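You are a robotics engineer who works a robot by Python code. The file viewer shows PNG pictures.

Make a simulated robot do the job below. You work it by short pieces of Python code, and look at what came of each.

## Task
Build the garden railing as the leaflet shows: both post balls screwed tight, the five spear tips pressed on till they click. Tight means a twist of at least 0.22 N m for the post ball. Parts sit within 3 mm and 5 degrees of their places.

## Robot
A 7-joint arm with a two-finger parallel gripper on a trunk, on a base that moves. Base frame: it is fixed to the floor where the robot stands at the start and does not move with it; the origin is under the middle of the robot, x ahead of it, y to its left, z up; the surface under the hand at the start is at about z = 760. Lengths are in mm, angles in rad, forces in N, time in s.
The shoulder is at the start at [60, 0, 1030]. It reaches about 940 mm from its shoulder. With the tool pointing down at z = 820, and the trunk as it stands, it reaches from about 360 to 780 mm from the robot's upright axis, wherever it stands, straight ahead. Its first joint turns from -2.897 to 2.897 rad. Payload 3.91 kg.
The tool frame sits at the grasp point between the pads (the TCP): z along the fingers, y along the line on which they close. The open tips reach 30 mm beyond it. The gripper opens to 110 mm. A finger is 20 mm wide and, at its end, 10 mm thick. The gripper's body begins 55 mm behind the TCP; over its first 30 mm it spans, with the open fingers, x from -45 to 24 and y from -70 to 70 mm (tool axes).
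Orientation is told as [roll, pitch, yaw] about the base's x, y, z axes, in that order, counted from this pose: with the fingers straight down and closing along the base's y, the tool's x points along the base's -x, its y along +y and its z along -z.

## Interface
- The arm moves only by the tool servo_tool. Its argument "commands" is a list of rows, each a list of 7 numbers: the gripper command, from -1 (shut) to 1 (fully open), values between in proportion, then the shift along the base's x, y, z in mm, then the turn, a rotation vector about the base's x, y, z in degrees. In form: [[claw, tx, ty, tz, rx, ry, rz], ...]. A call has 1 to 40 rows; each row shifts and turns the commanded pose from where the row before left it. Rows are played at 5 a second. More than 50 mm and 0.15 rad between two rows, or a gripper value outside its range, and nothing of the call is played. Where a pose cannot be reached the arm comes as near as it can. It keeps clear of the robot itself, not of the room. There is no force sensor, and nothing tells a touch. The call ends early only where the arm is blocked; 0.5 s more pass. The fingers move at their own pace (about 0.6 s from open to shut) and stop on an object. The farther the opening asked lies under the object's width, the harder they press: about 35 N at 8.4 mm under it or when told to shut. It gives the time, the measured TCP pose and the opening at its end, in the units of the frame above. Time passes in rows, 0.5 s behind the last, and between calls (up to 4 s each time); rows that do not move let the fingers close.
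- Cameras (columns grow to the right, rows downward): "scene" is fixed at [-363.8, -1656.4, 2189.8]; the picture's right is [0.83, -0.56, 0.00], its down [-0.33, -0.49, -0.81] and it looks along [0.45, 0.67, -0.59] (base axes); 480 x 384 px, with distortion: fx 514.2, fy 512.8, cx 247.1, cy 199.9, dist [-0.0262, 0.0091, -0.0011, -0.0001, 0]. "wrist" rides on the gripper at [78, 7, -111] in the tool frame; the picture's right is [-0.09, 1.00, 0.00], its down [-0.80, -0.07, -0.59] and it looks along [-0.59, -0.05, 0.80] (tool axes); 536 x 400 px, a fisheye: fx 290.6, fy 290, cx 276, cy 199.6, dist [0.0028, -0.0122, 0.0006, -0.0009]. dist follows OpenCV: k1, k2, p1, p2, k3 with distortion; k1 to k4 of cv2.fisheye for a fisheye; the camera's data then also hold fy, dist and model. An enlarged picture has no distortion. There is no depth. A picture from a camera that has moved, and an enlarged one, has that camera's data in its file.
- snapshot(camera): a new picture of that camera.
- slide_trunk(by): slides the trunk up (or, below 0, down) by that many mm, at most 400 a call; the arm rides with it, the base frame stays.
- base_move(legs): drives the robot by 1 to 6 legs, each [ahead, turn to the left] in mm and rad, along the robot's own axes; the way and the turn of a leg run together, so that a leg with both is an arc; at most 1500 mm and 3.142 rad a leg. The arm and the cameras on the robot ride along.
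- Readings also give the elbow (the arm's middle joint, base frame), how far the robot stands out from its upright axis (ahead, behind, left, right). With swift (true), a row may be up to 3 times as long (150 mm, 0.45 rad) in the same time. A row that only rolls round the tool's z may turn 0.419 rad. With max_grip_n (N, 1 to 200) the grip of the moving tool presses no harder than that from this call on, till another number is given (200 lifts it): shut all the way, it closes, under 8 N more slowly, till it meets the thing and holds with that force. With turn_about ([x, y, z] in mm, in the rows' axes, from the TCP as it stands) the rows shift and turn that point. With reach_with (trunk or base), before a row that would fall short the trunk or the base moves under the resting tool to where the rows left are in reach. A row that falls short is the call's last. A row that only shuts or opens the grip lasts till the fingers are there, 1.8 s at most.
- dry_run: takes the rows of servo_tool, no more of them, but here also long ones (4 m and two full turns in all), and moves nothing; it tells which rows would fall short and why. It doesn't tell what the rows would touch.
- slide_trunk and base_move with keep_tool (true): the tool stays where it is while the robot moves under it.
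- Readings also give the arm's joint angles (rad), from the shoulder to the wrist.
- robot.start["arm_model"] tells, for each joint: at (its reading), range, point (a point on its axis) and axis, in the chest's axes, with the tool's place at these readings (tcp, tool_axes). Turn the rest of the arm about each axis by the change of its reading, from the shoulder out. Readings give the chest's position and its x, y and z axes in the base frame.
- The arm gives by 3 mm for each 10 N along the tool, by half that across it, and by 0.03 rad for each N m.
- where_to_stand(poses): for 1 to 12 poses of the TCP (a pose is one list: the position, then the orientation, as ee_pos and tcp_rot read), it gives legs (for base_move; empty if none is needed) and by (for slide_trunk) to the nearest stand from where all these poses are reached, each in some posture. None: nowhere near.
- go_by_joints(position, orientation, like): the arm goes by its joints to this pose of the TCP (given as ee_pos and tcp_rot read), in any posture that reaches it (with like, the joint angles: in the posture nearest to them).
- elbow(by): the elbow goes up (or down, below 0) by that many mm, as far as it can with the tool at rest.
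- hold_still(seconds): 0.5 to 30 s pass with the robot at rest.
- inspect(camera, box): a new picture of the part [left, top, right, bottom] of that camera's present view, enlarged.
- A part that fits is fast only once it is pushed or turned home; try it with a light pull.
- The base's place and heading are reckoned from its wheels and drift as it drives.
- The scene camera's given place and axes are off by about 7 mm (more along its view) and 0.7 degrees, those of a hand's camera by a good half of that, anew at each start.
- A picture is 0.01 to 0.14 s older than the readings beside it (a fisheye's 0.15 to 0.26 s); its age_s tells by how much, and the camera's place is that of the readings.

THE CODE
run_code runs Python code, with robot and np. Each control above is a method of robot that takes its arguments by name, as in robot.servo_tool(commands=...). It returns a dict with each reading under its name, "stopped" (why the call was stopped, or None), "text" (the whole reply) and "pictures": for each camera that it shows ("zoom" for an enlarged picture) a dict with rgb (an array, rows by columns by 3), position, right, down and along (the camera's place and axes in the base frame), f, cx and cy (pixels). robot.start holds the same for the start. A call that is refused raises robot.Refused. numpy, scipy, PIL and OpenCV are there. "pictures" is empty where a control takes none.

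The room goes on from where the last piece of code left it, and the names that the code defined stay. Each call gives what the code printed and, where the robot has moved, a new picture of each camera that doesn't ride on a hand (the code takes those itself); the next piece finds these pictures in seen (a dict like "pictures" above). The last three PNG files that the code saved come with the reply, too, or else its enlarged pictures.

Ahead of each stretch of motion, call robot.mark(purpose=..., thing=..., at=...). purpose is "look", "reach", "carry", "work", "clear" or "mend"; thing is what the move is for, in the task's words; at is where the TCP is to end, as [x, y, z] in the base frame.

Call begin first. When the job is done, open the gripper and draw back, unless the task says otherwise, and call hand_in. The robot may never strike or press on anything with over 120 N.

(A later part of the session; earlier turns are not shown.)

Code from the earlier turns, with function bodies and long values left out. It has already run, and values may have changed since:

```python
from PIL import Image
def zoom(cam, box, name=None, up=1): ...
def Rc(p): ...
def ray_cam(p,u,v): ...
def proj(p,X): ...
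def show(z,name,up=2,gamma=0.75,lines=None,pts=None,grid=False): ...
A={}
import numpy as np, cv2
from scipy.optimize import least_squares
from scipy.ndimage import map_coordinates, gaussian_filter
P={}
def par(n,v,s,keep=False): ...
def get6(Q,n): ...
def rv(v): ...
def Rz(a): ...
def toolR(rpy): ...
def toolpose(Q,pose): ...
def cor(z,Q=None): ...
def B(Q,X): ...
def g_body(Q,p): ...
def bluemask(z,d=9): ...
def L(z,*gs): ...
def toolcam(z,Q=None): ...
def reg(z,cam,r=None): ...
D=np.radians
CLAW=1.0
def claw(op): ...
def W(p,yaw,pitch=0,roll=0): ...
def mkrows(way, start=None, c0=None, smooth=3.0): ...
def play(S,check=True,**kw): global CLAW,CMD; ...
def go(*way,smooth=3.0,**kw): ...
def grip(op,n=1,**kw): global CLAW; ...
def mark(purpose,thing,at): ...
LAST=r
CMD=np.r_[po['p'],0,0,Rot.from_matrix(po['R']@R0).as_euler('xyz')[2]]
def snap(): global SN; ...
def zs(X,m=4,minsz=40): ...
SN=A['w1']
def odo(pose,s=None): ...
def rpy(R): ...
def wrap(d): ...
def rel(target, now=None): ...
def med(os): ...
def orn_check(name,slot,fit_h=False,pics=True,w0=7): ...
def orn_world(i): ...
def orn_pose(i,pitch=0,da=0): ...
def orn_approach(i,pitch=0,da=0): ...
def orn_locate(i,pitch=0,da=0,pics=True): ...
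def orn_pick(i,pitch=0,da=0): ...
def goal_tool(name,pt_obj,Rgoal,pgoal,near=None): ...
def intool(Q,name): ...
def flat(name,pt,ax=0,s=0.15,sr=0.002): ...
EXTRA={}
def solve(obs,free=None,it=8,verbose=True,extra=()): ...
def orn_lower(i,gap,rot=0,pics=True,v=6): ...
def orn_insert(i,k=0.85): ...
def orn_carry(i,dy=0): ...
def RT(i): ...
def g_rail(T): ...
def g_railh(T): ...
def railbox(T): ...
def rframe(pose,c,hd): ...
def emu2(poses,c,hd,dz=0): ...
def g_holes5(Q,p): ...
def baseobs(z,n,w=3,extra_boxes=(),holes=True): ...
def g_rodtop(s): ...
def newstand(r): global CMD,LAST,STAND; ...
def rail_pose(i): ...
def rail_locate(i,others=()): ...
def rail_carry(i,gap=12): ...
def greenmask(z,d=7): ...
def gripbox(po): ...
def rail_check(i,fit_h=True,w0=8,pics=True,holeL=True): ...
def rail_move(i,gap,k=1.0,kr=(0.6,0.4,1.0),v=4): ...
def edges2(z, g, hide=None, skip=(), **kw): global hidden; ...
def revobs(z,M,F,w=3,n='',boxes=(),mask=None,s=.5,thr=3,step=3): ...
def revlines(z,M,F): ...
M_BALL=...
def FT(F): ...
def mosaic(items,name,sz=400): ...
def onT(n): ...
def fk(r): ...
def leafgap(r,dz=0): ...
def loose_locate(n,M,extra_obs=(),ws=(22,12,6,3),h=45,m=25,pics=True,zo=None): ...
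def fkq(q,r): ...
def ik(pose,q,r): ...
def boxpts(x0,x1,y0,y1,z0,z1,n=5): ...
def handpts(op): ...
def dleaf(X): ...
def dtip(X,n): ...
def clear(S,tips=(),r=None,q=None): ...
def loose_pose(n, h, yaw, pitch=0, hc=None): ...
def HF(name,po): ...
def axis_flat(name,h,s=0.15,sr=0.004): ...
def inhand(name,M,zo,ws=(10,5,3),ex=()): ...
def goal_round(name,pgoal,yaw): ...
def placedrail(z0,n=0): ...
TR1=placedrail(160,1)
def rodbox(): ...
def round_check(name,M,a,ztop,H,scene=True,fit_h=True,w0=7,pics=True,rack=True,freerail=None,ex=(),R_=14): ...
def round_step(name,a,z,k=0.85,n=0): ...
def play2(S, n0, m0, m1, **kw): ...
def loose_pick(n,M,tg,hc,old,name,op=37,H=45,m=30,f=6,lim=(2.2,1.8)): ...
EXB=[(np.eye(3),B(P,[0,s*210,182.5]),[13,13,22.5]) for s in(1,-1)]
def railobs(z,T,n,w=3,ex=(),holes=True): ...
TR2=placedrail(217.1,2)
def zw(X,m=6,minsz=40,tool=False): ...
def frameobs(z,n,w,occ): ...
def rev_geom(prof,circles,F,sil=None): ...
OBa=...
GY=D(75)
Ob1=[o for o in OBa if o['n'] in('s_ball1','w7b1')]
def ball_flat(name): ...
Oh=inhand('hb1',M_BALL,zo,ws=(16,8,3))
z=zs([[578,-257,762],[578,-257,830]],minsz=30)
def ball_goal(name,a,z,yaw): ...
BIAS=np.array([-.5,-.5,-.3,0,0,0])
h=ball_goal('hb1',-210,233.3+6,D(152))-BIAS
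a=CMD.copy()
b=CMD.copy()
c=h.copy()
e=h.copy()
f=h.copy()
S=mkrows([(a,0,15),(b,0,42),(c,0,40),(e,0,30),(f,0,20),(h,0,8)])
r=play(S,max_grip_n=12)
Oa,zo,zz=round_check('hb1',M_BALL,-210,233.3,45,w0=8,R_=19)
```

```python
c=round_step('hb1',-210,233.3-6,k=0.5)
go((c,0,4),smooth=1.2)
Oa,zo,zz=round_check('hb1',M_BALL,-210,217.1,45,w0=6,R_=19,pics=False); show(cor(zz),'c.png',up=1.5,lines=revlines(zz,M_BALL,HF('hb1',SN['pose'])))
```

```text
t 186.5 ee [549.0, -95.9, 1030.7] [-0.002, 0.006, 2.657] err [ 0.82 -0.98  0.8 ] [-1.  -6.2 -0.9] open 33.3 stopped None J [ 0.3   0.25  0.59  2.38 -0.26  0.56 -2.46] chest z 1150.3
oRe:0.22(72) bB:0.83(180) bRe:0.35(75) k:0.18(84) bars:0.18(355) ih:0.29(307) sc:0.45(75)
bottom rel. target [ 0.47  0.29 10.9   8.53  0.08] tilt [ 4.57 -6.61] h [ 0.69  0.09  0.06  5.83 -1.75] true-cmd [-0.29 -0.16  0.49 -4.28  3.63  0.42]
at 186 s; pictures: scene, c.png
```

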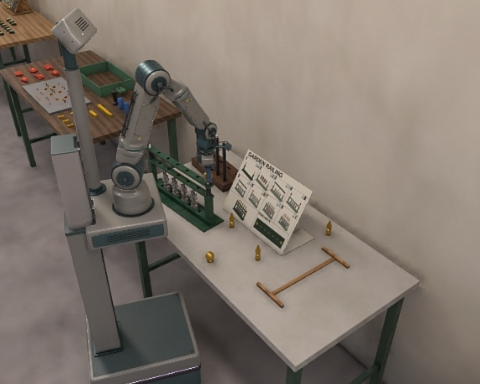

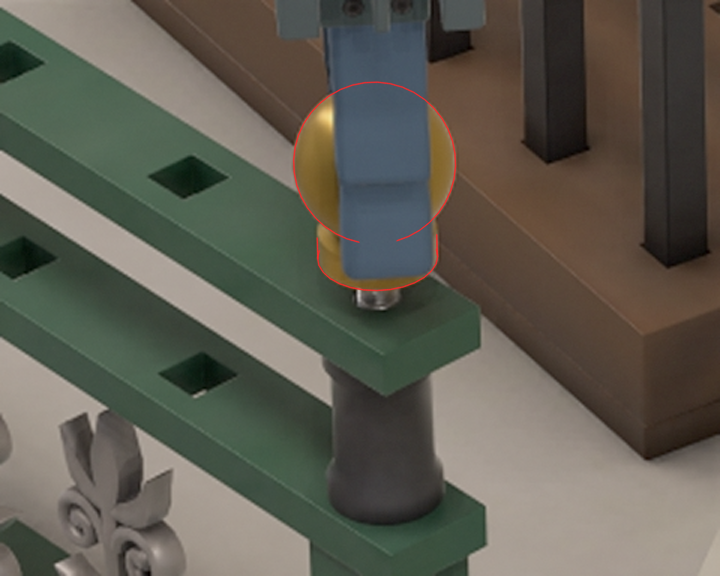

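```python
c=CMD.copy(); c[2]-=5; c[:3]+=Rz(P['b_a'])@[-.2,-.1,0]
go((c,0,3),smooth=1)
Oa,zo,zz=round_check('hb1',M_BALL,-210,217.1,45,w0=6,R_=19,pics=False); show(cor(zz),'c.png',up=1.5,lines=revlines(zz,M_BALL,HF('hb1',SN['pose'])))
```

```text
t 187.2 ee [548.8, -97.2, 1025.9] [0.001, 0.005, 2.656] err [ 0.8  -2.15  1.  ] [-3.2 -4.  -1.9] open 33.0 stopped None J [ 0.29  0.26  0.58  2.38 -0.28  0.55 -2.44] chest z 1150.4
oRe:0.26(63) bB:0.98(178) bRe:0.48(67) k:0.27(84) bars:0.25(338) ih:0.36(310) sc:0.55(76)
bottom rel. target [-0.16  0.36  6.24 14.25  6.87] tilt [12.88 -7.49] h [ 0.61  0.4   0.09 15.17  0.63] true-cmd [-0.47 -0.03  0.8  -4.7   4.84 -1.17]
at 187 s; pictures: scene, c.png
```

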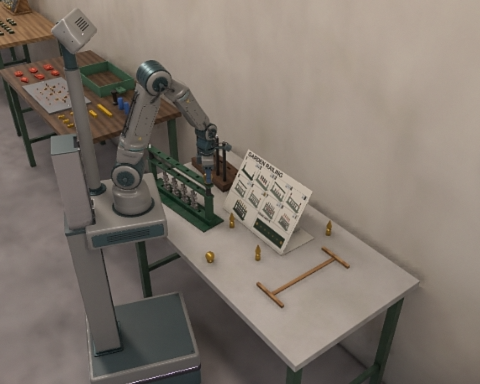

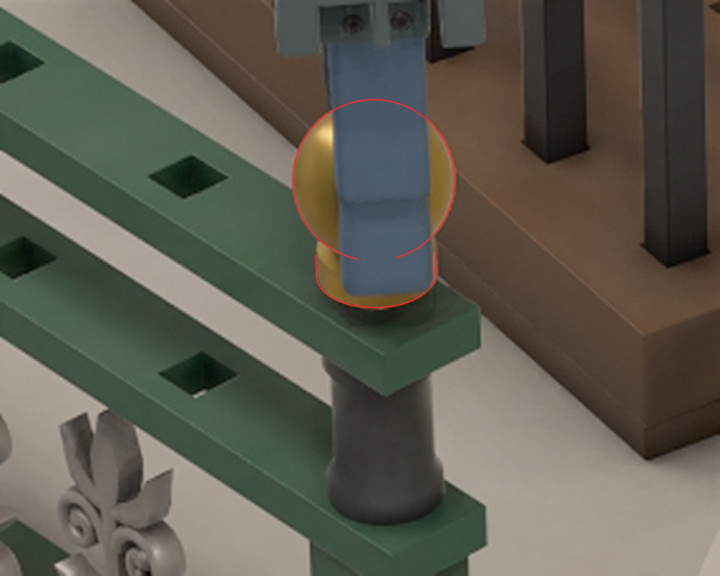

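```python
c=CMD.copy(); c[2]-=3
go((c,0,3),smooth=1)
Oa,zo,zz=round_check('hb1',M_BALL,-210,217.1,45,w0=6,R_=19,pics=False); show(cor(zz),'c.png',up=1.5,lines=revlines(zz,M_BALL,HF('hb1',SN['pose']))); print(LAST['text'])
```

```text
t 187.9 ee [548.0, -96.4, 1024.7] [-0.001, 0.008, 2.656] err [-0.   -1.35  2.8 ] [-2.8 -7.5 -1.9] open 33.1 stopped None J [ 0.29  0.26  0.58  2.39 -0.28  0.55 -2.44] chest z 1150.8
oRe:0.21(57) bB:0.91(183) bRe:0.45(67) k:0.15(85) bars:0.19(376) ih:0.31(309) sc:0.41(75)
bottom rel. target [-0.12 -0.03  6.31  7.1  -0.29] tilt [ 3.52 -5.7 ] h [ 0.68  0.16  0.11  6.96 -3.02] true-cmd [-0.64 -0.35  3.86 -3.24  6.43 -1.29]
time_s: 187.9
ee_pos: [548.0, -96.4, 1024.7]
tcp_rot: [-0.001, 0.008, 2.656]
opening: 33.1
joint angles: [0.288, 0.262, 0.581, 2.386, -0.284, 0.546, -2.438]
elbow: [334.7, -128.2, 1509.1]
joints allow a turn about the tool's z of: [6.283, -1.396]
trunk travel left (down, up): [-595.0, 15.0]
robot x, y, heading: [158.4, -59.0, -0.3]
stands out: [484.0, 254.0, 258.0, 258.0]
chest position: [158.3, -57.9, 1150.8]
chest axes: [[0.9542, -0.2991, 0.0004], [0.2991, 0.9542, 0.0004], [-0.0005, -0.0003, 1.0]]
at 188 s; pictures: scene, c.png
```

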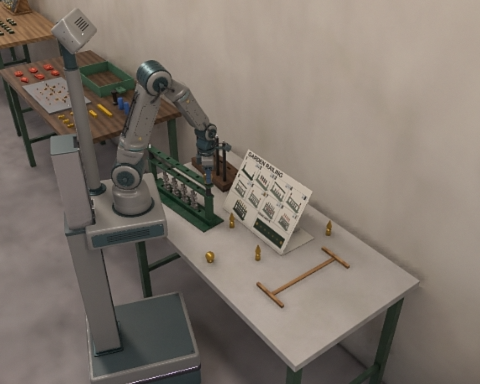

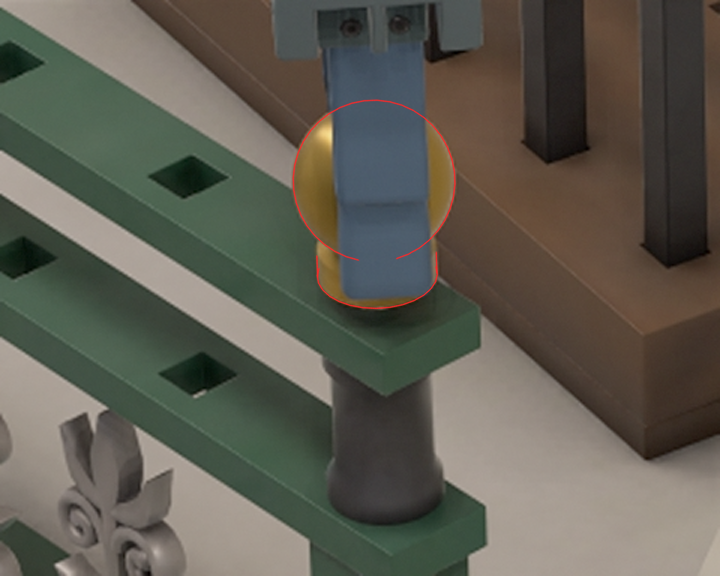

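```python
def roll(deg,op=0,v=22,**kw):
    c=CMD.copy(); c[5]+=D(deg); S=mkrows([(c,op,50,v)],smooth=1.5); S[:,6]=claw(op); return play(S,check=False,**kw)
mark('work','post ball',B(P,[0,-210,217+40]))
r=roll(-290,max_grip_n=17); print(r['text'])
Oa,zo,zz=round_check('hb1',M_BALL,-210,217.1,45,w0=6,R_=19,pics=False); show(cor(zz),'c.png',up=1.5,lines=revlines(zz,M_BALL,HF('hb1',SN['pose'])))
```

```text
t 191.3 ee [547.6, -94.9, 1024.2] [-0.006, 0.007, -2.399] err [-0.4   0.15  2.3 ] [ 9.2 -1.1  4.6] open 33.0 stopped None J [-0.65  0.25 -0.45  2.38  0.23  0.55  2.11] chest z 1150.3
time_s: 191.3
ee_pos: [547.6, -94.9, 1024.2]
tcp_rot: [-0.006, 0.007, -2.399]
opening: 33.0
joint angles: [-0.648, 0.253, -0.449, 2.382, 0.227, 0.545, 2.11]
elbow: [341.6, -48.0, 1511.9]
joints allow a turn about the tool's z of: [1.745, -6.283]
trunk travel left (down, up): [-595.0, 15.0]
robot x, y, heading: [158.4, -59.0, -0.3]
stands out: [451.0, 254.0, 258.0, 258.0]
chest position: [158.2, -57.6, 1150.3]
chest axes: [[0.9542, -0.299, 0.0006], [0.299, 0.9542, -0.0002], [-0.0005, 0.0004, 1.0]]
oRe:1.26(92) bB:1.99(150) bRe:1.61(258) bRh:0.38(27) ih:0.78(291) sc:0.50(58)
bottom rel. target [-0.47 -0.58  5.85  7.48 -8.02] tilt [ 3.25 -7.81] h [0.67 0.16 0.63 2.75 3.37] true-cmd [ -0.79  -0.52   2.87 -14.17   8.61  18.  ]
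at 191 s; pictures: scene, c.png
```

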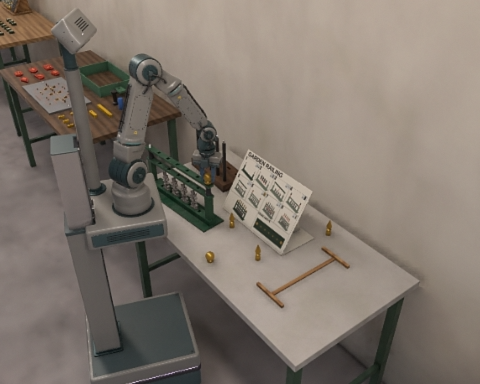

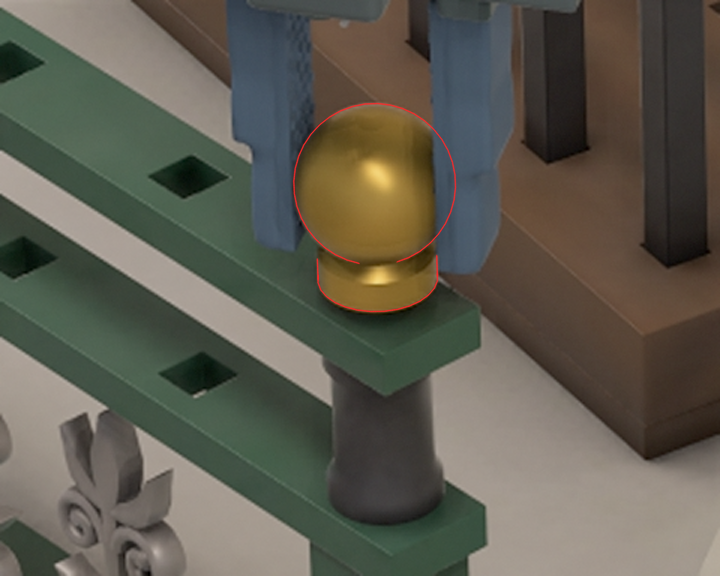

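```python
par('bn',0,.25);par('bb',0,.25);par('bz',5,5)
def ball_h(a,z=None,pic=None,w0=8):
    z=z or zs(B(P,[[0,a,200],[0,a,275]]),minsz=30); F=lambda Q:(np.eye(3),B(Q,[Q['bn'],a+Q['bb'],217.1+Q['bz']]))
    im=gaussian_filter(z['rgb'].astype(np.float32),(1.2,1.2,0)); gold=(im[...,0]>im[...,2]*1.5+5)&(im[...,1]>im[...,2]*1.3)&(im[...,0]>im[...,1]*1.1)
    m=bluemask(z,9)|(cv2.dilate(gold.astype(np.uint8),np.ones((2*w0+1,)*2,np.uint8))==0)
    for w_ in(w0,4,3):
        o=revobs(z,M_BALL,F,w=w_,n='b',thr=5,mask=m); solve(o,free=['bn','bb','bz'],verbose=False)
    print('ball above rail %.2f  (n %.2f a %.2f)'%(P['bz'],P['bn'],P['bb']),end=' '); med(o)
    if pic: show(cor(z),pic,up=1.25,lines=revlines(z,M_BALL,F))
    return P['bz']
hb=ball_h(-210,zz)
def stroke(back,fwd,dz=1.0,op=44,f=17,v=22):
    q=np.r_[CMD,CLAW]; S=[q.copy()]; q[6]=claw(op); S.append(q.copy())
    def seg(q,deg,dz,cl):
        n=int(np.ceil(abs(deg)/v))+1; w=np.ones(n); w[0]=w[-1]=0.35; w=w/w.sum()*deg; out=[]
        assert abs(w[0])<8.5 and np.abs(w).max()<23.9
        for i,d in enumerate(w): q=q.copy(); q[5]+=D(d); q[2]-=dz*(i==0); q[6]=cl; out.append(q)
        return out
    S+=seg(S[-1],back,0,claw(op)); q=S[-1].copy(); q[6]=-1; S.append(q); S+=seg(q,-fwd,dz,-1)
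    return play(np.array(S),check=False,max_grip_n=f)
r=stroke(320,350,dz=0.5); P['bz']-=1.4; hb=ball_h(-210,pic='c.png'); print(r['text'].split('\n')[6])
```

```text
ball above rail 5.28  (n -0.13 a -0.07) b:0.35(60)
t 199.7 ee [548.0, -96.1, 1019.9] [-0.005, 0.004, -2.93] err [-0.   -1.05 -1.5 ] [ 5.7 -2.9 -2.8] open 33.2 stopped None J [-0.75  0.28 -0.56  2.39  0.3   0.54  2.57] chest z 1149.9
ball above rail 3.54  (n -0.00 a -0.10) b:0.31(50)
joints allow a turn about the tool's z of: [1.222, -6.283]
at 200 s; pictures: scene, c.png
```

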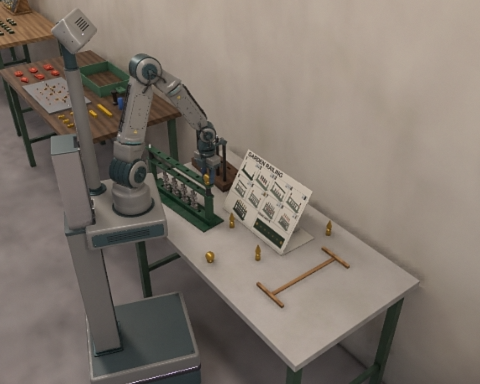

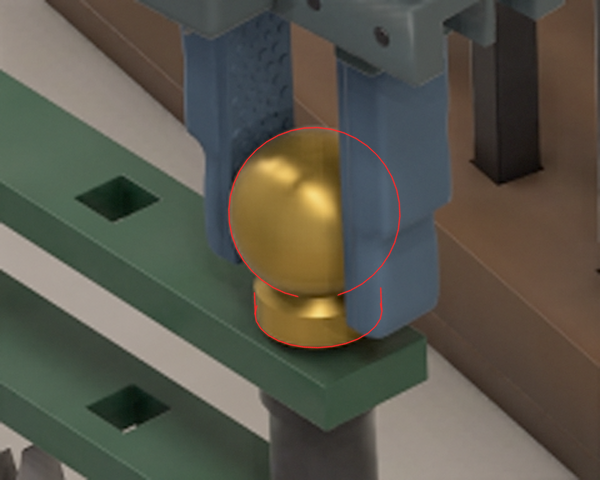

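```python
for k in range(2):
    r=stroke(360,360,dz=1.5); P['bz']-=1.4; hb=ball_h(-210,pic='c.png')
    if hb<0.3: break
```

```text
t 208.7 ee [549.7, -96.1, 1018.9] [-0.006, 0.007, -2.925] err [ 1.7  -1.05 -1.  ] [ 7.4 -5.6  2.2] open 33.2 stopped None J [-0.65  0.26 -0.45  2.39  0.24  0.52  2.63] chest z 1149.1
ball above rail 2.07  (n -0.03 a -0.09) b:0.28(53)
t 218.1 ee [549.1, -95.0, 1018.8] [-0.004, 0.002, -2.927] err [1.1  0.05 0.4 ] [ 4.3 -1.1  0.1] open 32.6 stopped None J [-0.63  0.26 -0.43  2.39  0.23  0.52  2.63] chest z 1149.1
ball above rail 0.60  (n -0.03 a -0.09) b:0.34(48)
at 218 s; pictures: scene, c.png
```

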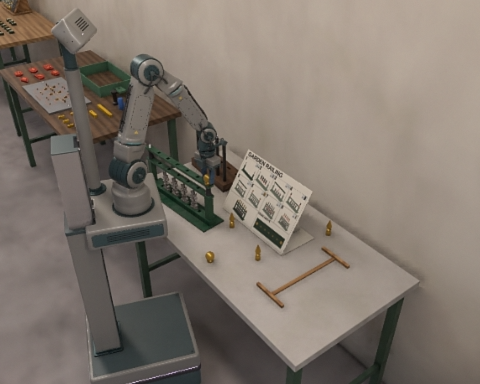

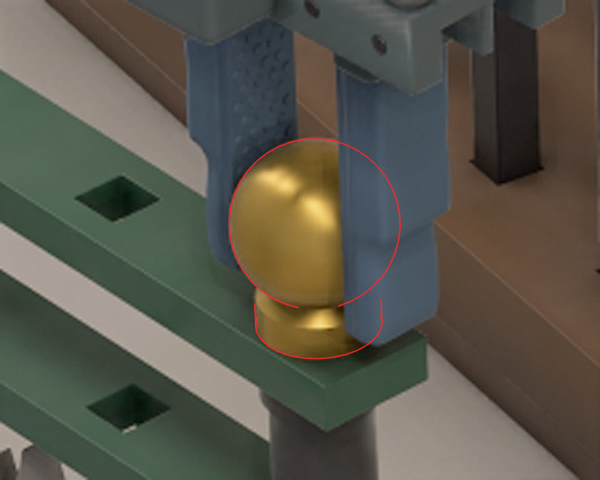

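```python
def twist():
    snap(); a=wrap(np.r_[0,0,0,0,0,LAST['tcp_rot'][2]-CMD[5]])[5]; b=wrap(np.r_[0,0,0,0,0,rpy(SN['pose']['R'])[2]-CMD[5]])[5]
    print('twist mrad: reading %.1f  camera %.1f'%(a*1e3,b*1e3)); return (a+b)*500
r=stroke(330,110,dz=0.6); P['bz']-=.4; hb=ball_h(-210); tw=twist()
for k in range(3):
    r=roll(-40,v=14); hb=ball_h(-210,pic='c.png'); tw=twist()
    if tw>9: break
```

```text
t 224.6 ee [547.3, -95.9, 1017.0] [-0.002, 0.008, 0.922] err [-0.7  -0.85 -0.8 ] [-7.6  3.3  9.4] open 33.9 stopped None J [ 0.1   0.26  0.38  2.39 -0.21  0.52 -0.78] chest z 1149.4
ball above rail 0.37  (n -0.02 a -0.19) b:0.55(99)
twist mrad: reading 9.4  camera 8.3
t 226.1 ee [547.7, -96.1, 1016.8] [0.001, 0.005, 0.225] err [-0.3  -1.05 -1.  ] [-0.1  5.1 10.5] open 34.3 stopped None J [-0.04  0.25  0.22  2.39 -0.12  0.52 -0.17] chest z 1149.4
ball above rail 0.29  (n -0.03 a -0.10) b:0.43(46)
twist mrad: reading 10.6  camera 11.3
at 226 s; pictures: scene, c.png
```

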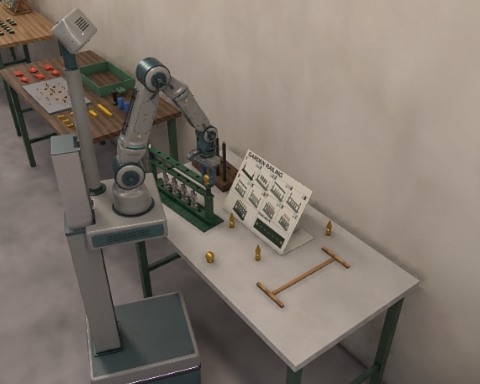

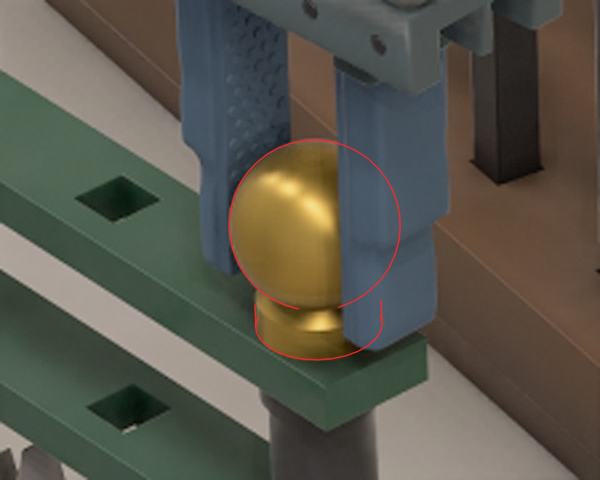

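```python
r=roll(-45,v=12,max_grip_n=26); hb=ball_h(-210,pic='c.png'); tw=twist()
z=zs(B(P,[[0,-240,0],[0,-100,240]])); show(cor(z),'b.png',up=1.5,lines=L(z,g_body,g_railh(TR2),g_railh(TR1)))
```

```text
t 227.8 ee [551.2, -96.7, 1017.6] [-0.003, 0.001, -0.565] err [ 3.2  -1.65 -0.2 ] [-2.   2.5  6. ] open 34.2 stopped None J [-0.19  0.25  0.06  2.38 -0.03  0.51  0.53] chest z 1150.7
ball above rail 0.30  (n -0.03 a -0.24) b:0.61(87)
twist mrad: reading 5.9  camera 9.3
at 228 s; pictures: scene, c.png, b.png
```

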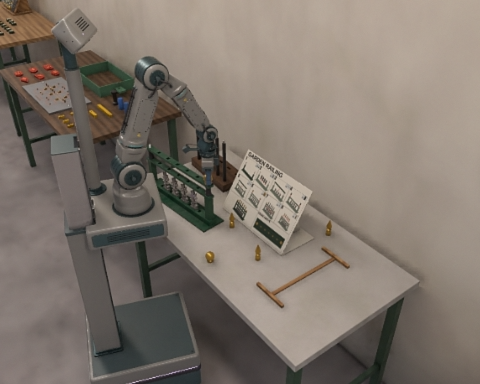

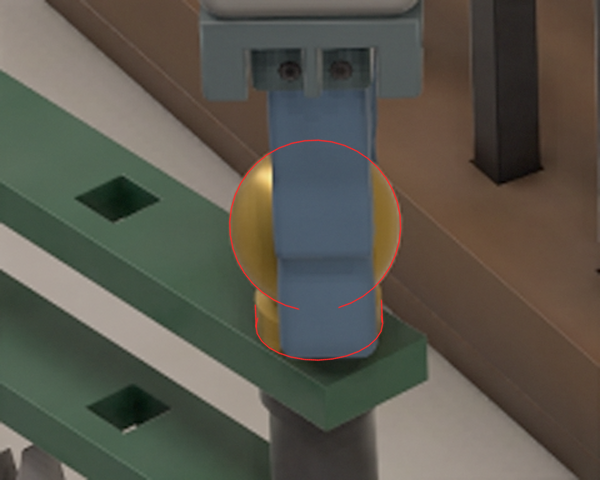

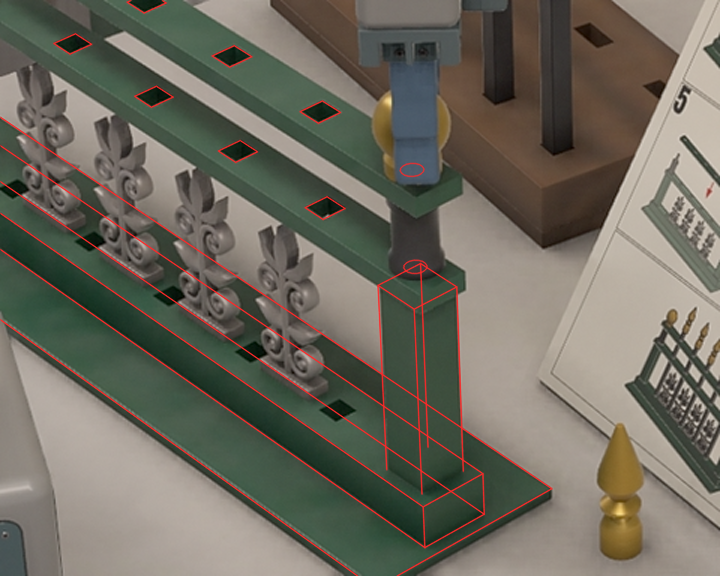

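```python
def backgr():
    snap(); z=reg(zoom('wrist',[20,0,520,130]),'wrist'); return SN,z
def springback(z0,z1):
    g0=cv2.GaussianBlur(cv2.cvtColor(z0['rgb'],cv2.COLOR_RGB2GRAY),(0,0),1); g1=cv2.GaussianBlur(cv2.cvtColor(z1['rgb'],cv2.COLOR_RGB2GRAY),(0,0),1)
    m=(~bluemask(z0,31)&~bluemask(z1,31)).astype(np.uint8); m[225:]=0
    p0=cv2.goodFeaturesToTrack(g0,150,0.02,6,mask=m,blockSize=5); p1,st,_=cv2.calcOpticalFlowPyrLK(g0,g1,p0,None,winSize=(13,13),maxLevel=2)
    p0=p0[st[:,0]==1,0];p1=p1[st[:,0]==1,0]; tc=toolcam(z0); Rm=Rc(tc).T
    d0=np.array([Rm@ray_cam(z0,*q) for q in p0]); o=tc['position']; ok=d0[:,2]>0.25; d0=d0[ok];p1=p1[ok]
    Rt,pt=toolpose(P,z0['pose']); X=o+d0*((pt[2]-790-o[2])/d0[:,2])[:,None]
    f=lambda x:np.r_[(proj(tc,(X-x[:3])@rv(x[3:]/1e3))-p1).ravel(),x[:3]/30]
    s=least_squares(f,np.zeros(6),loss='cauchy',f_scale=.15); print('tool moved (mm, mrad; + about z is clockwise from above)',s.x,'n',len(X),'res',np.median(np.abs(s.fun))); return s.x
w0_,_=backgr(); y0=LAST['tcp_rot'][2]
mark('clear','post ball',CMD+[0,0,50,0,0,0])
r=grip(50); w1_,_=backgr(); print('reading change mrad',(r['tcp_rot'][2]-y0)*1e3); x=springback(w0_,w1_); hb=ball_h(-210,pic='c.png')
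show(w1_,'a.png',up=1.5)
```

```text
t 228.4 ee [549.1, -94.3, 1019.1] [-0.003, 0.001, -0.565] err [1.1  0.75 1.3 ] [-2.   2.5  6. ] open 50.5 stopped None J [-0.19  0.25  0.06  2.39 -0.03  0.51  0.53] chest z 1150.7
reading change mrad 0.0
tool moved (mm, mrad; + about z is clockwise from above) [ 1.23  0.47  0.04  1.09 -0.25  2.21] n 79 res 0.1696435488181578
ball above rail 0.28  (n -0.02 a -0.26) b:0.59(81)
at 228 s; pictures: scene, c.png, a.png
```

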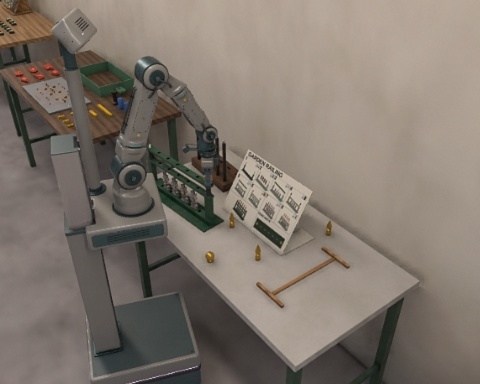

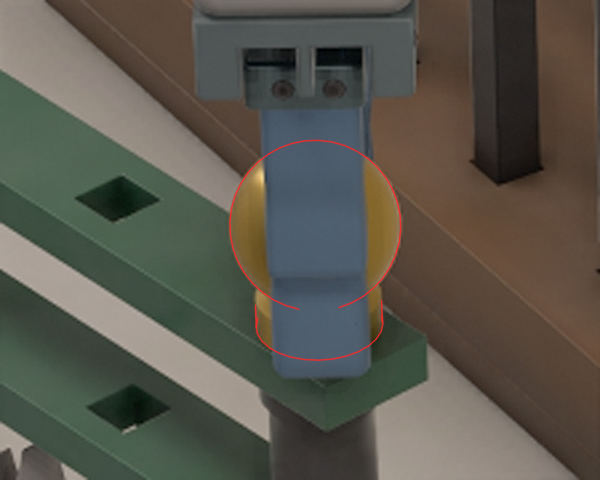

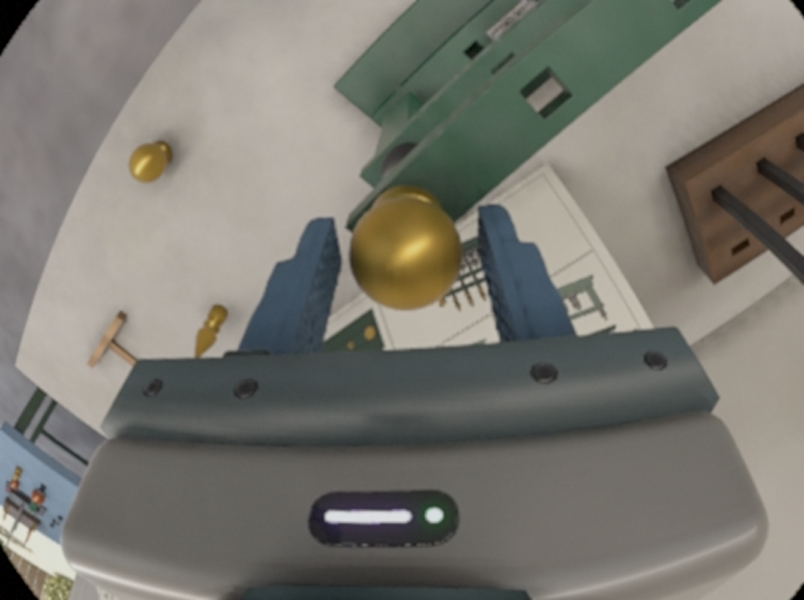

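```python
mark('work','post ball',CMD)
def turnrows(degs,**kw):
    S=[np.r_[CMD,CLAW]]
    for d in degs: q=S[-1].copy(); q[5]+=D(d); S.append(q)
    return play(np.array(S),check=False,**kw)
r=grip(0,max_grip_n=200); snap(); t0=zw([[-19,0,16],[19,0,16],[0,19,16],[0,-19,16]],tool=True,m=14); tw=twist()
r=turnrows([-12,-14,-14]); tw=twist(); t1=zw([[-19,0,16],[19,0,16],[0,19,16],[0,-19,16]],tool=True,m=14); hb=ball_h(-210)
w0_,_=backgr()
def hp(z):
    g=z['rgb'][...,0].astype(np.float32); d=gaussian_filter(g,1.5)-gaussian_filter(g,8); return np.clip(128+d*20,0,255).astype(np.uint8)
Image.fromarray(np.concatenate([np.concatenate([t0['rgb'],t1['rgb']],1),np.repeat(np.concatenate([hp(t0),hp(t1)],1)[...,None],3,2)],0)).save('a.png')
```

```text
t 229.0 ee [548.8, -94.6, 1019.1] [-0.003, 0.001, -0.565] err [0.8  0.45 1.3 ] [-2.   2.5  6. ] open 34.4 stopped None J [-0.19  0.25  0.06  2.39 -0.03  0.51  0.53] chest z 1150.7
twist mrad: reading 5.9  camera 7.7
t 230.0 ee [547.7, -97.1, 1017.0] [-0.005, 0.003, -1.244] err [-0.3  -2.05 -0.8 ] [ 1.3  5.7 25.1] open 33.7 stopped None J [-0.32  0.25 -0.09  2.38  0.04  0.52  1.13] chest z 1150.7
twist mrad: reading 25.1  camera 24.5
ball above rail 0.29  (n 0.09 a -0.20) b:0.55(44)
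at 230 s; pictures: scene, a.png
```

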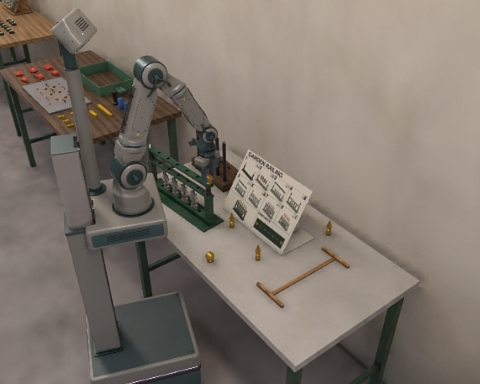

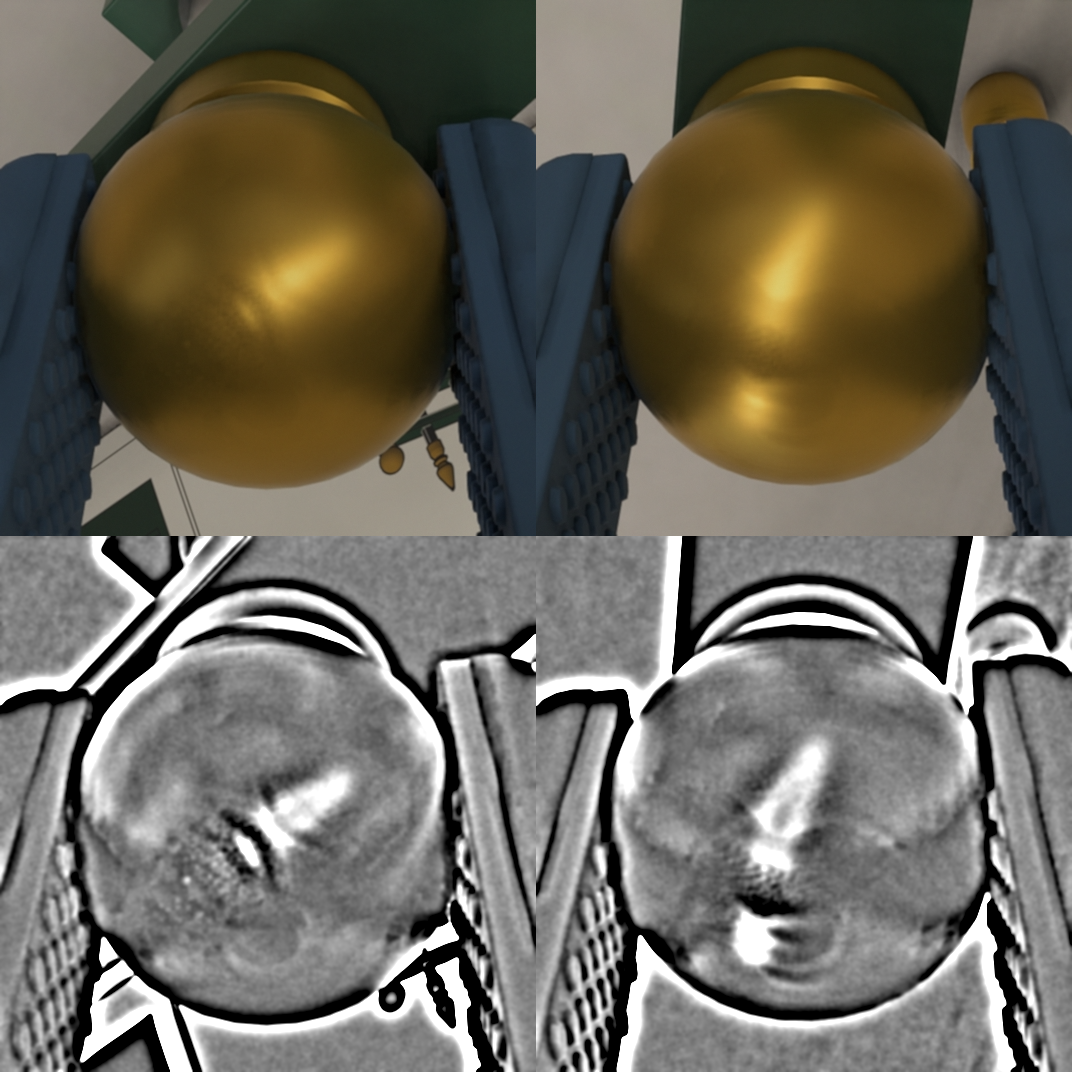

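```python
y0=LAST['tcp_rot'][2]; mark('clear','post ball',CMD+[0,0,50,0,0,0])
r=grip(52); w1_,_=backgr(); print('reading change mrad',(r['tcp_rot'][2]-y0)*1e3); x=springback(w0_,w1_); hb=ball_h(-210,pic='c.png')
```

```text
t 230.7 ee [549.1, -96.2, 1017.2] [-0.005, 0.004, -1.263] err [ 1.1  -1.15 -0.6 ] [2.3 6.  6.1] open 52.1 stopped None J [-0.32  0.25 -0.09  2.38  0.05  0.52  1.15] chest z 1150.7
reading change mrad -18.999999999999908
tool moved (mm, mrad; + about z is clockwise from above) [ 0.52 -0.41 -0.89 -8.06  2.61 53.72] n 107 res 0.27102172470992514
ball above rail 0.33  (n 0.03 a -0.28) b:0.61(68)
at 231 s; pictures: scene, c.png
```

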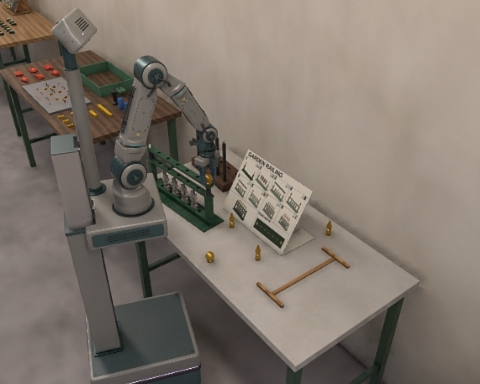

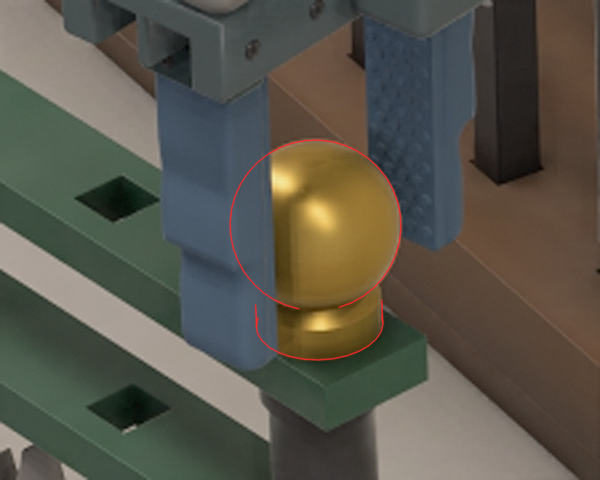

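```python
EXB.append((np.eye(3),B(P,[0,-210,240]),[16,16,22]))
GY=D(70); g=odo(loose_pose('ba2',40,GY)); h=g.copy(); h[2]+=42; e=g.copy(); e[2]+=110; e[:2]+=[6,-6]; e[5]=D(62)
b=CMD.copy(); b[2]+=60; b[5]+=D(10); c=W([525,-215,1075],D(-10)); d=W([465,-290,1000],D(35))
S=mkrows([(b,54,25),(c,54,45,8.3),(d,54,45,8.3),(e,54,40,8.3),(h,54,25)]); clear(np.r_[S,[np.r_[g,0]]],['tp2','tp3'])
mark('reach','post ball',g); r=play(S)
snap(); Ob2=[o for o in OBa if o['n'] in('s_ball2','w8b2')]
Oo=loose_locate('ba2',M_BALL,Ob2,ws=(30,15,6,3),m=35)
print((rel(loose_pose('ba2',40,GY))-CMD)*[1,1,1,1e3,1e3,1e3]); ball_h(-210,pic='c.png')
```

```text
{'fore-leaf': 291, 'wrist-leaf': 236, 'body-leaf': 201, 'wall': 435, 'table': 10, 'body-tp2': 189, 'body-tp3': 135, 'cam-leaf': 267, 'cam-tp2': 295, 'cam-tp3': 190, 'fing-leaf': 179, 'fing-tp2': 168, 'fing-tp3': 137} q [ 0.51  0.9  -0.03  2.39 -0.16 -0.15 -1.9 ]
t 235.9 ee [422.8, -304.7, 842.0] [-0.004, 0.005, 1.228] err [ 0.65 -0.72 -0.51] [-6.1 -2.1  1.3] open 53.3 stopped None J [ 0.51  0.76 -0.02  2.44 -0.24 -0.06 -1.82] chest z 1150.7
o:0.65(368)
ba2_x=422.44±0.02  ba2_y=-304.09±0.02  n73_0=0.94±0.07  n73_1=0.38±0.08  n73_2=0.32±0.09  n73_3=-0.0037±0.0010  n73_4=0.0010±0.0011  n73_5=0.0000±0.0015
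[ -1.15  -0.67 -42.06   5.72  -5.03  -2.26]
Traceback (most recent call last):
  File "code99", line 9, in <module>
    print((rel(loose_pose('ba2',40,GY))-CMD)*[1,1,1,1e3,1e3,1e3]); ball_h(-210,pic='c.png')
                                                                   ~~~~~~^^^^^^^^^^^^^^^^^^
  File "code92", line 8, in ball_h
    o=revobs(z,M_BALL,F,w=w_,n='b',thr=5,mask=m); solve(o,free=['bn','bb','bz'],verbose=False)
                                                  ~~~~~^^^^^^^^^^^^^^^^^^^^^^^^^^^^^^^^^^^^^^^
  File "code29", line 11, in solve
    return _solve0(obs,free,it,verbose,ex)
ValueError: zero-size array to reduction operation maximum which has no identity
at 236 s; pictures: scene, b.png
```

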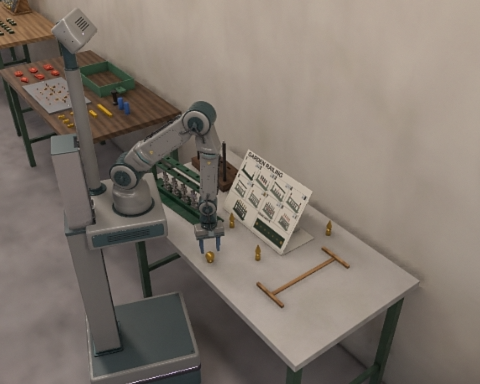

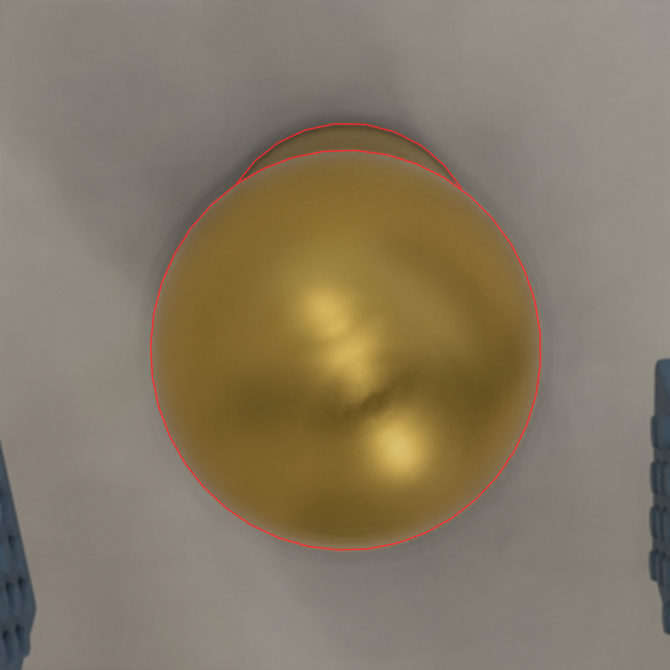

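```python
r=loose_pick('ba2',M_BALL,loose_pose('ba2',40,GY),26.3,Ob2,'hb2',op=46,m=40,f=7); assert 31<r['opening']<40
EXTRA['hb2']=ball_flat('hb2'); snap(); zo=zw(FT(HF('hb2',SN['pose']))(P,[[0,0,0],[0,0,45]]),m=40)
Oh=inhand('hb2',M_BALL,zo,ws=(16,8,3)); med(Oh); print(get6(P,'hb2_')*[1,1,1,1e3,1e3,1e3],intool(P,'hb2')[1])
h=ball_goal('hb2',210,233.3+5,D(225))-BIAS
a=CMD.copy(); a[2]+=25; b=W([445,-310,1000],D(80)); c=W([520,-220,1105],D(100)); d=W([550,0,1110],D(150)); e=h.copy(); e[:3]+=[10,-40,55]; e[5]=D(215); f=h.copy(); f[2]+=15
S=mkrows([(a,0,15),(b,0,42),(c,0,42),(d,0,45),(e,0,45),(f,0,22),(h,0,8)]); clear(S,['tp2','tp3'])
mark('carry','post ball',B(P,[0,210,217+40])); r=play(S,max_grip_n=12)
Oa,zo,zz=round_check('hb2',M_BALL,210,233.3,45,w0=8,R_=19); show(SN,'a.png',up=1.5)
```

```text
t 237.3 ee [420.8, -305.8, 799.6] [-0.004, 0.003, 1.228] err [-0.49 -1.32 -0.85] [-4.2 -2.8  1.3] open 46.6 stopped None J [ 0.49  0.9  -0.05  2.39 -0.25 -0.16 -1.81] chest z 1150.7
o:0.45(357)
ba2_x=422.44±0.02  ba2_y=-304.09±0.02  n74_0=1.91±0.04  n74_1=0.68±0.05  n74_2=2.10±0.07  n74_3=-0.0037±0.0011  n74_4=0.0011±0.0012  n74_5=-0.0000±0.0015
part in tool [-0.78  0.83 15.51]
t 238.7 ee [421.1, -305.5, 799.5] [-0.004, 0.005, 1.228] err [-0.19 -1.02 -0.95] [-6.1 -2.1  1.3] open 33.5 stopped None J [ 0.49  0.9  -0.05  2.39 -0.25 -0.16 -1.81] chest z 1150.7
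ih:0.28(292)
[ 0.8   0.08  2.31  6.93  0.13 -0.  ] [-1.22  0.2  39.5 ]
{'fore-leaf': 300, 'wrist-leaf': 248, 'body-leaf': 214, 'wall': 396, 'table': 10, 'body-tp2': 190, 'body-tp3': 135, 'cam-leaf': 243, 'cam-tp2': 296, 'cam-tp3': 191, 'fing-leaf': 235, 'fing-tp2': 210, 'fing-tp3': 165} q [-0.57  0.69  0.97  1.91 -0.71  0.93 -2.35]
t 245.4 ee [481.6, 319.9, 1039.6] [-0.002, 0.003, -2.351] err [ 1.   -1.11 -0.79] [ 3.5 -0.7  0.2] open 33.7 stopped None J [-0.58  0.66  0.93  1.91 -0.68  0.91 -2.38] chest z 1150.3
oB:0.19(5) oRe:0.77(136) bB:0.54(167) bRe:0.78(105) bRh:0.23(28) k:0.29(191) bars:0.36(856) ih:0.48(275) sc:1.51(9)
bottom rel. target [-0.34 -0.21  6.    1.47 10.9 ] tilt [3.45 7.5 ] h [ 0.72 -0.17  3.04  3.07 -0.79] true-cmd [-0.97 -0.97 -0.04 -0.34 -0.18  0.59]
at 245 s; pictures: scene, b.png, c.png, a.png
```

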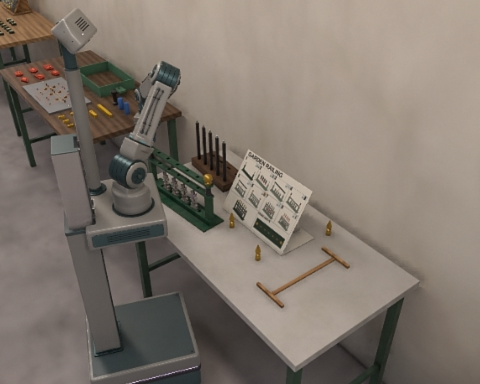

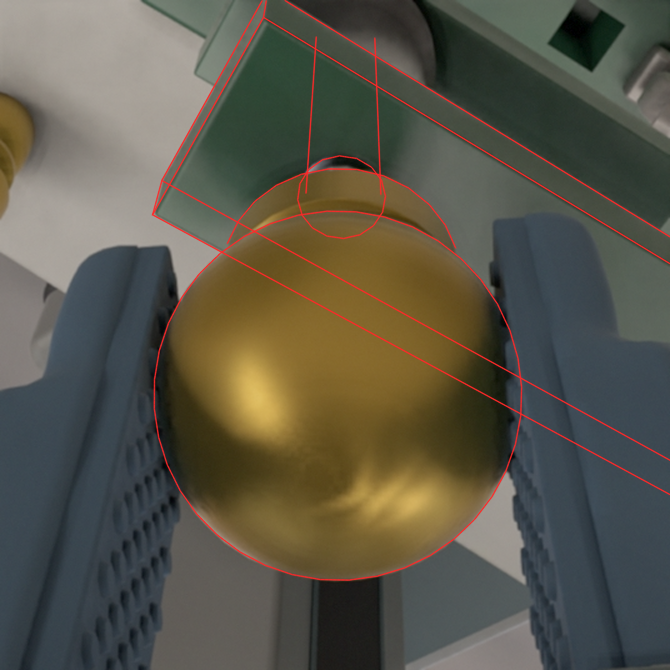

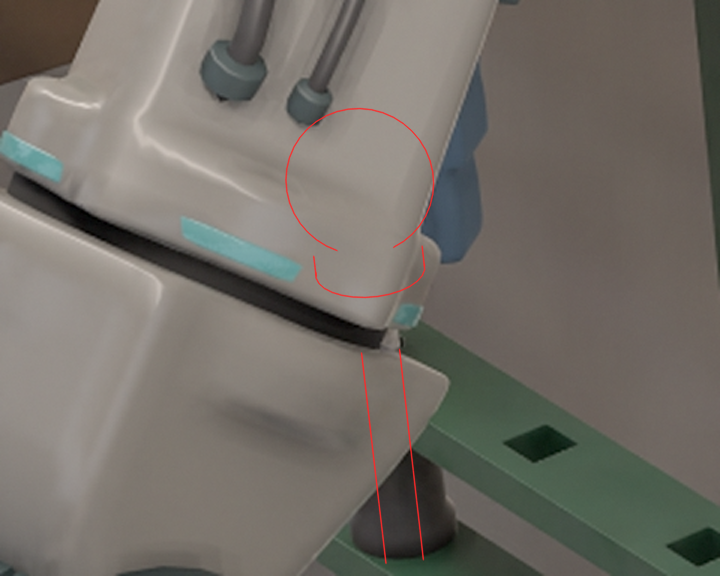

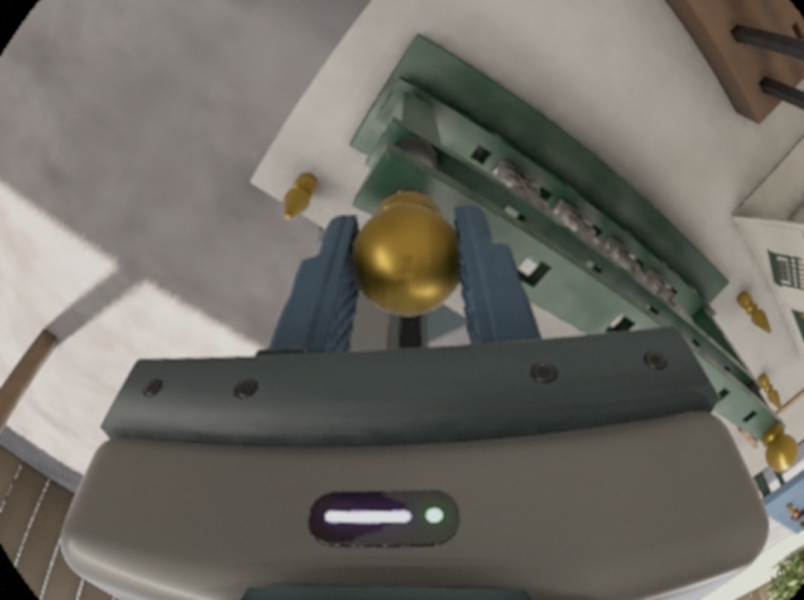

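```python
A['w11t1']=zw([[361,349,762],[361,349,840]],m=14)
Oa,zo,zz=round_check('hb2',M_BALL,210,233.3,45,w0=5,R_=19,scene=False,pics=False)
c=round_step('hb2',210,233.3+1.5,k=0.6); c2=c.copy(); c2[2]-=1.5+9.9+1.5
go((c,0,3),(c2,0,4),smooth=1.2)
Oa,zo,zz=round_check('hb2',M_BALL,210,217.1,45,w0=5,R_=19,scene=False)
```

```text
oRe:0.60(131) bB:0.57(160) bRe:0.85(99) bRh:0.13(26) k:0.29(189) bars:0.35(975) ih:0.37(275)
bottom rel. target [-0.25 -0.14  6.36  2.74 13.04] tilt [4.83 8.76] h [ 0.71 -0.24  3.2   4.72 -1.  ] true-cmd [-0.92 -0.92  0.17 -0.51 -0.41  0.55]
t 247.3 ee [481.5, 320.3, 1025.4] [0.001, 0.006, -2.353] err [ 0.76 -0.82  2.77] [ 3.6 -4.9 -1.8] open 33.2 stopped None J [-0.61  0.69  0.91  1.92 -0.7   0.89 -2.36] chest z 1150.4
oRe:1.65(56) bB:1.74(175) bRe:1.10(67) bRh:0.59(26) k:0.42(194) bars:0.72(886) ih:0.29(311)
bottom rel. target [ 0.64  1.28  8.51  6.86 14.07] tilt [8.04 8.58] h [ 0.9   0.2   3.12  5.23 -3.92] true-cmd [-0.02  0.86  3.95  0.08 -1.42 -3.15]
at 247 s; pictures: scene, b.png
```

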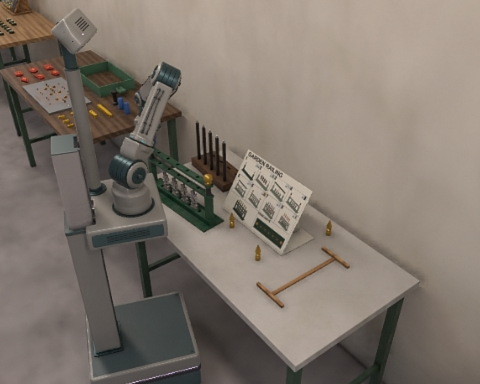

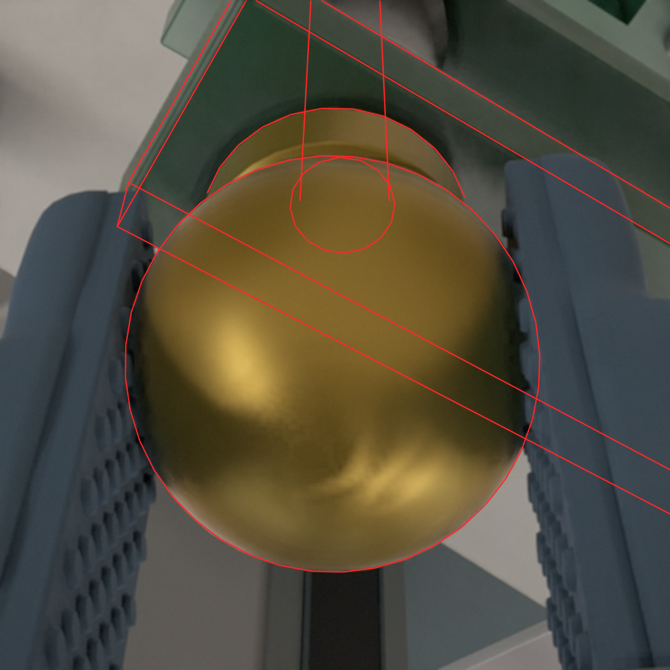

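```python
mark('work','post ball',B(P,[0,210,217+40]))
r=roll(-345,max_grip_n=17)
def ball_try(a,pic='c.png'):
    try: return ball_h(a,pic=pic)
    except Exception as e:
        z=zs(B(P,[[0,a,200],[0,a,275]]),minsz=30); show(z,pic,up=1.25); print('not seen')
P['bz']=5; hb=ball_try(210)
```

```text
t 251.3 ee [481.6, 319.0, 1022.8] [-0.005, 0.007, -2.09] err [ 0.86 -2.12  0.17] [ 8.6  0.9 -0.6] open 33.1 stopped None J [-1.7   0.56 -0.54  1.92  0.41  0.77  2.72] chest z 1150.5
ball above rail 4.68  (n 0.07 a -0.14) b:0.45(68)
at 251 s; pictures: scene, c.png
```

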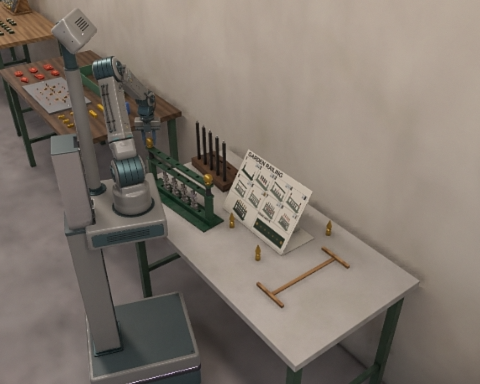

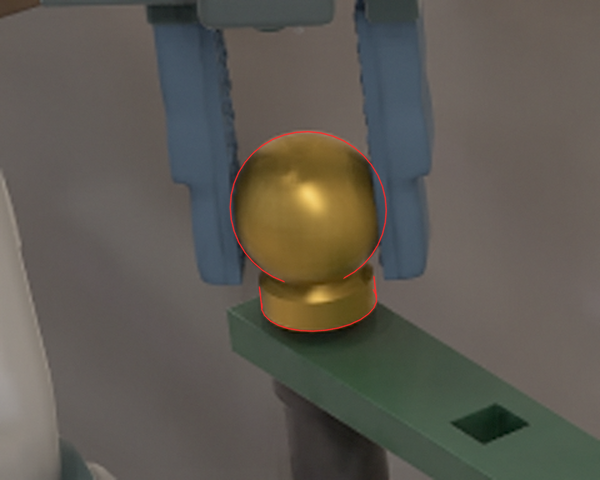

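```python
r=stroke(377,385,dz=1.2); P['bz']-=1.55; hb=ball_try(210)
r=stroke(385,385,dz=1.5); P['bz']-=1.55; hb=ball_try(210)
```

```text
t 261.1 ee [481.6, 320.6, 1021.6] [-0.005, 0.005, -2.228] err [ 0.86 -0.52  0.17] [7.  0.9 1. ] open 34.2 stopped None J [-1.74  0.57 -0.58  1.92  0.45  0.77  2.82] chest z 1150.0
ball above rail 3.16  (n 0.07 a -0.16) b:0.46(67)
t 270.7 ee [482.2, 320.0, 1019.5] [-0.007, 0.008, -2.228] err [ 1.46 -1.12 -0.43] [10.6  0.6  1. ] open 33.1 stopped None J [-1.74  0.58 -0.59  1.92  0.46  0.77  2.81] chest z 1150.1
ball above rail 1.64  (n 0.14 a -0.25) b:0.46(62)
at 271 s; pictures: scene, c.png
```

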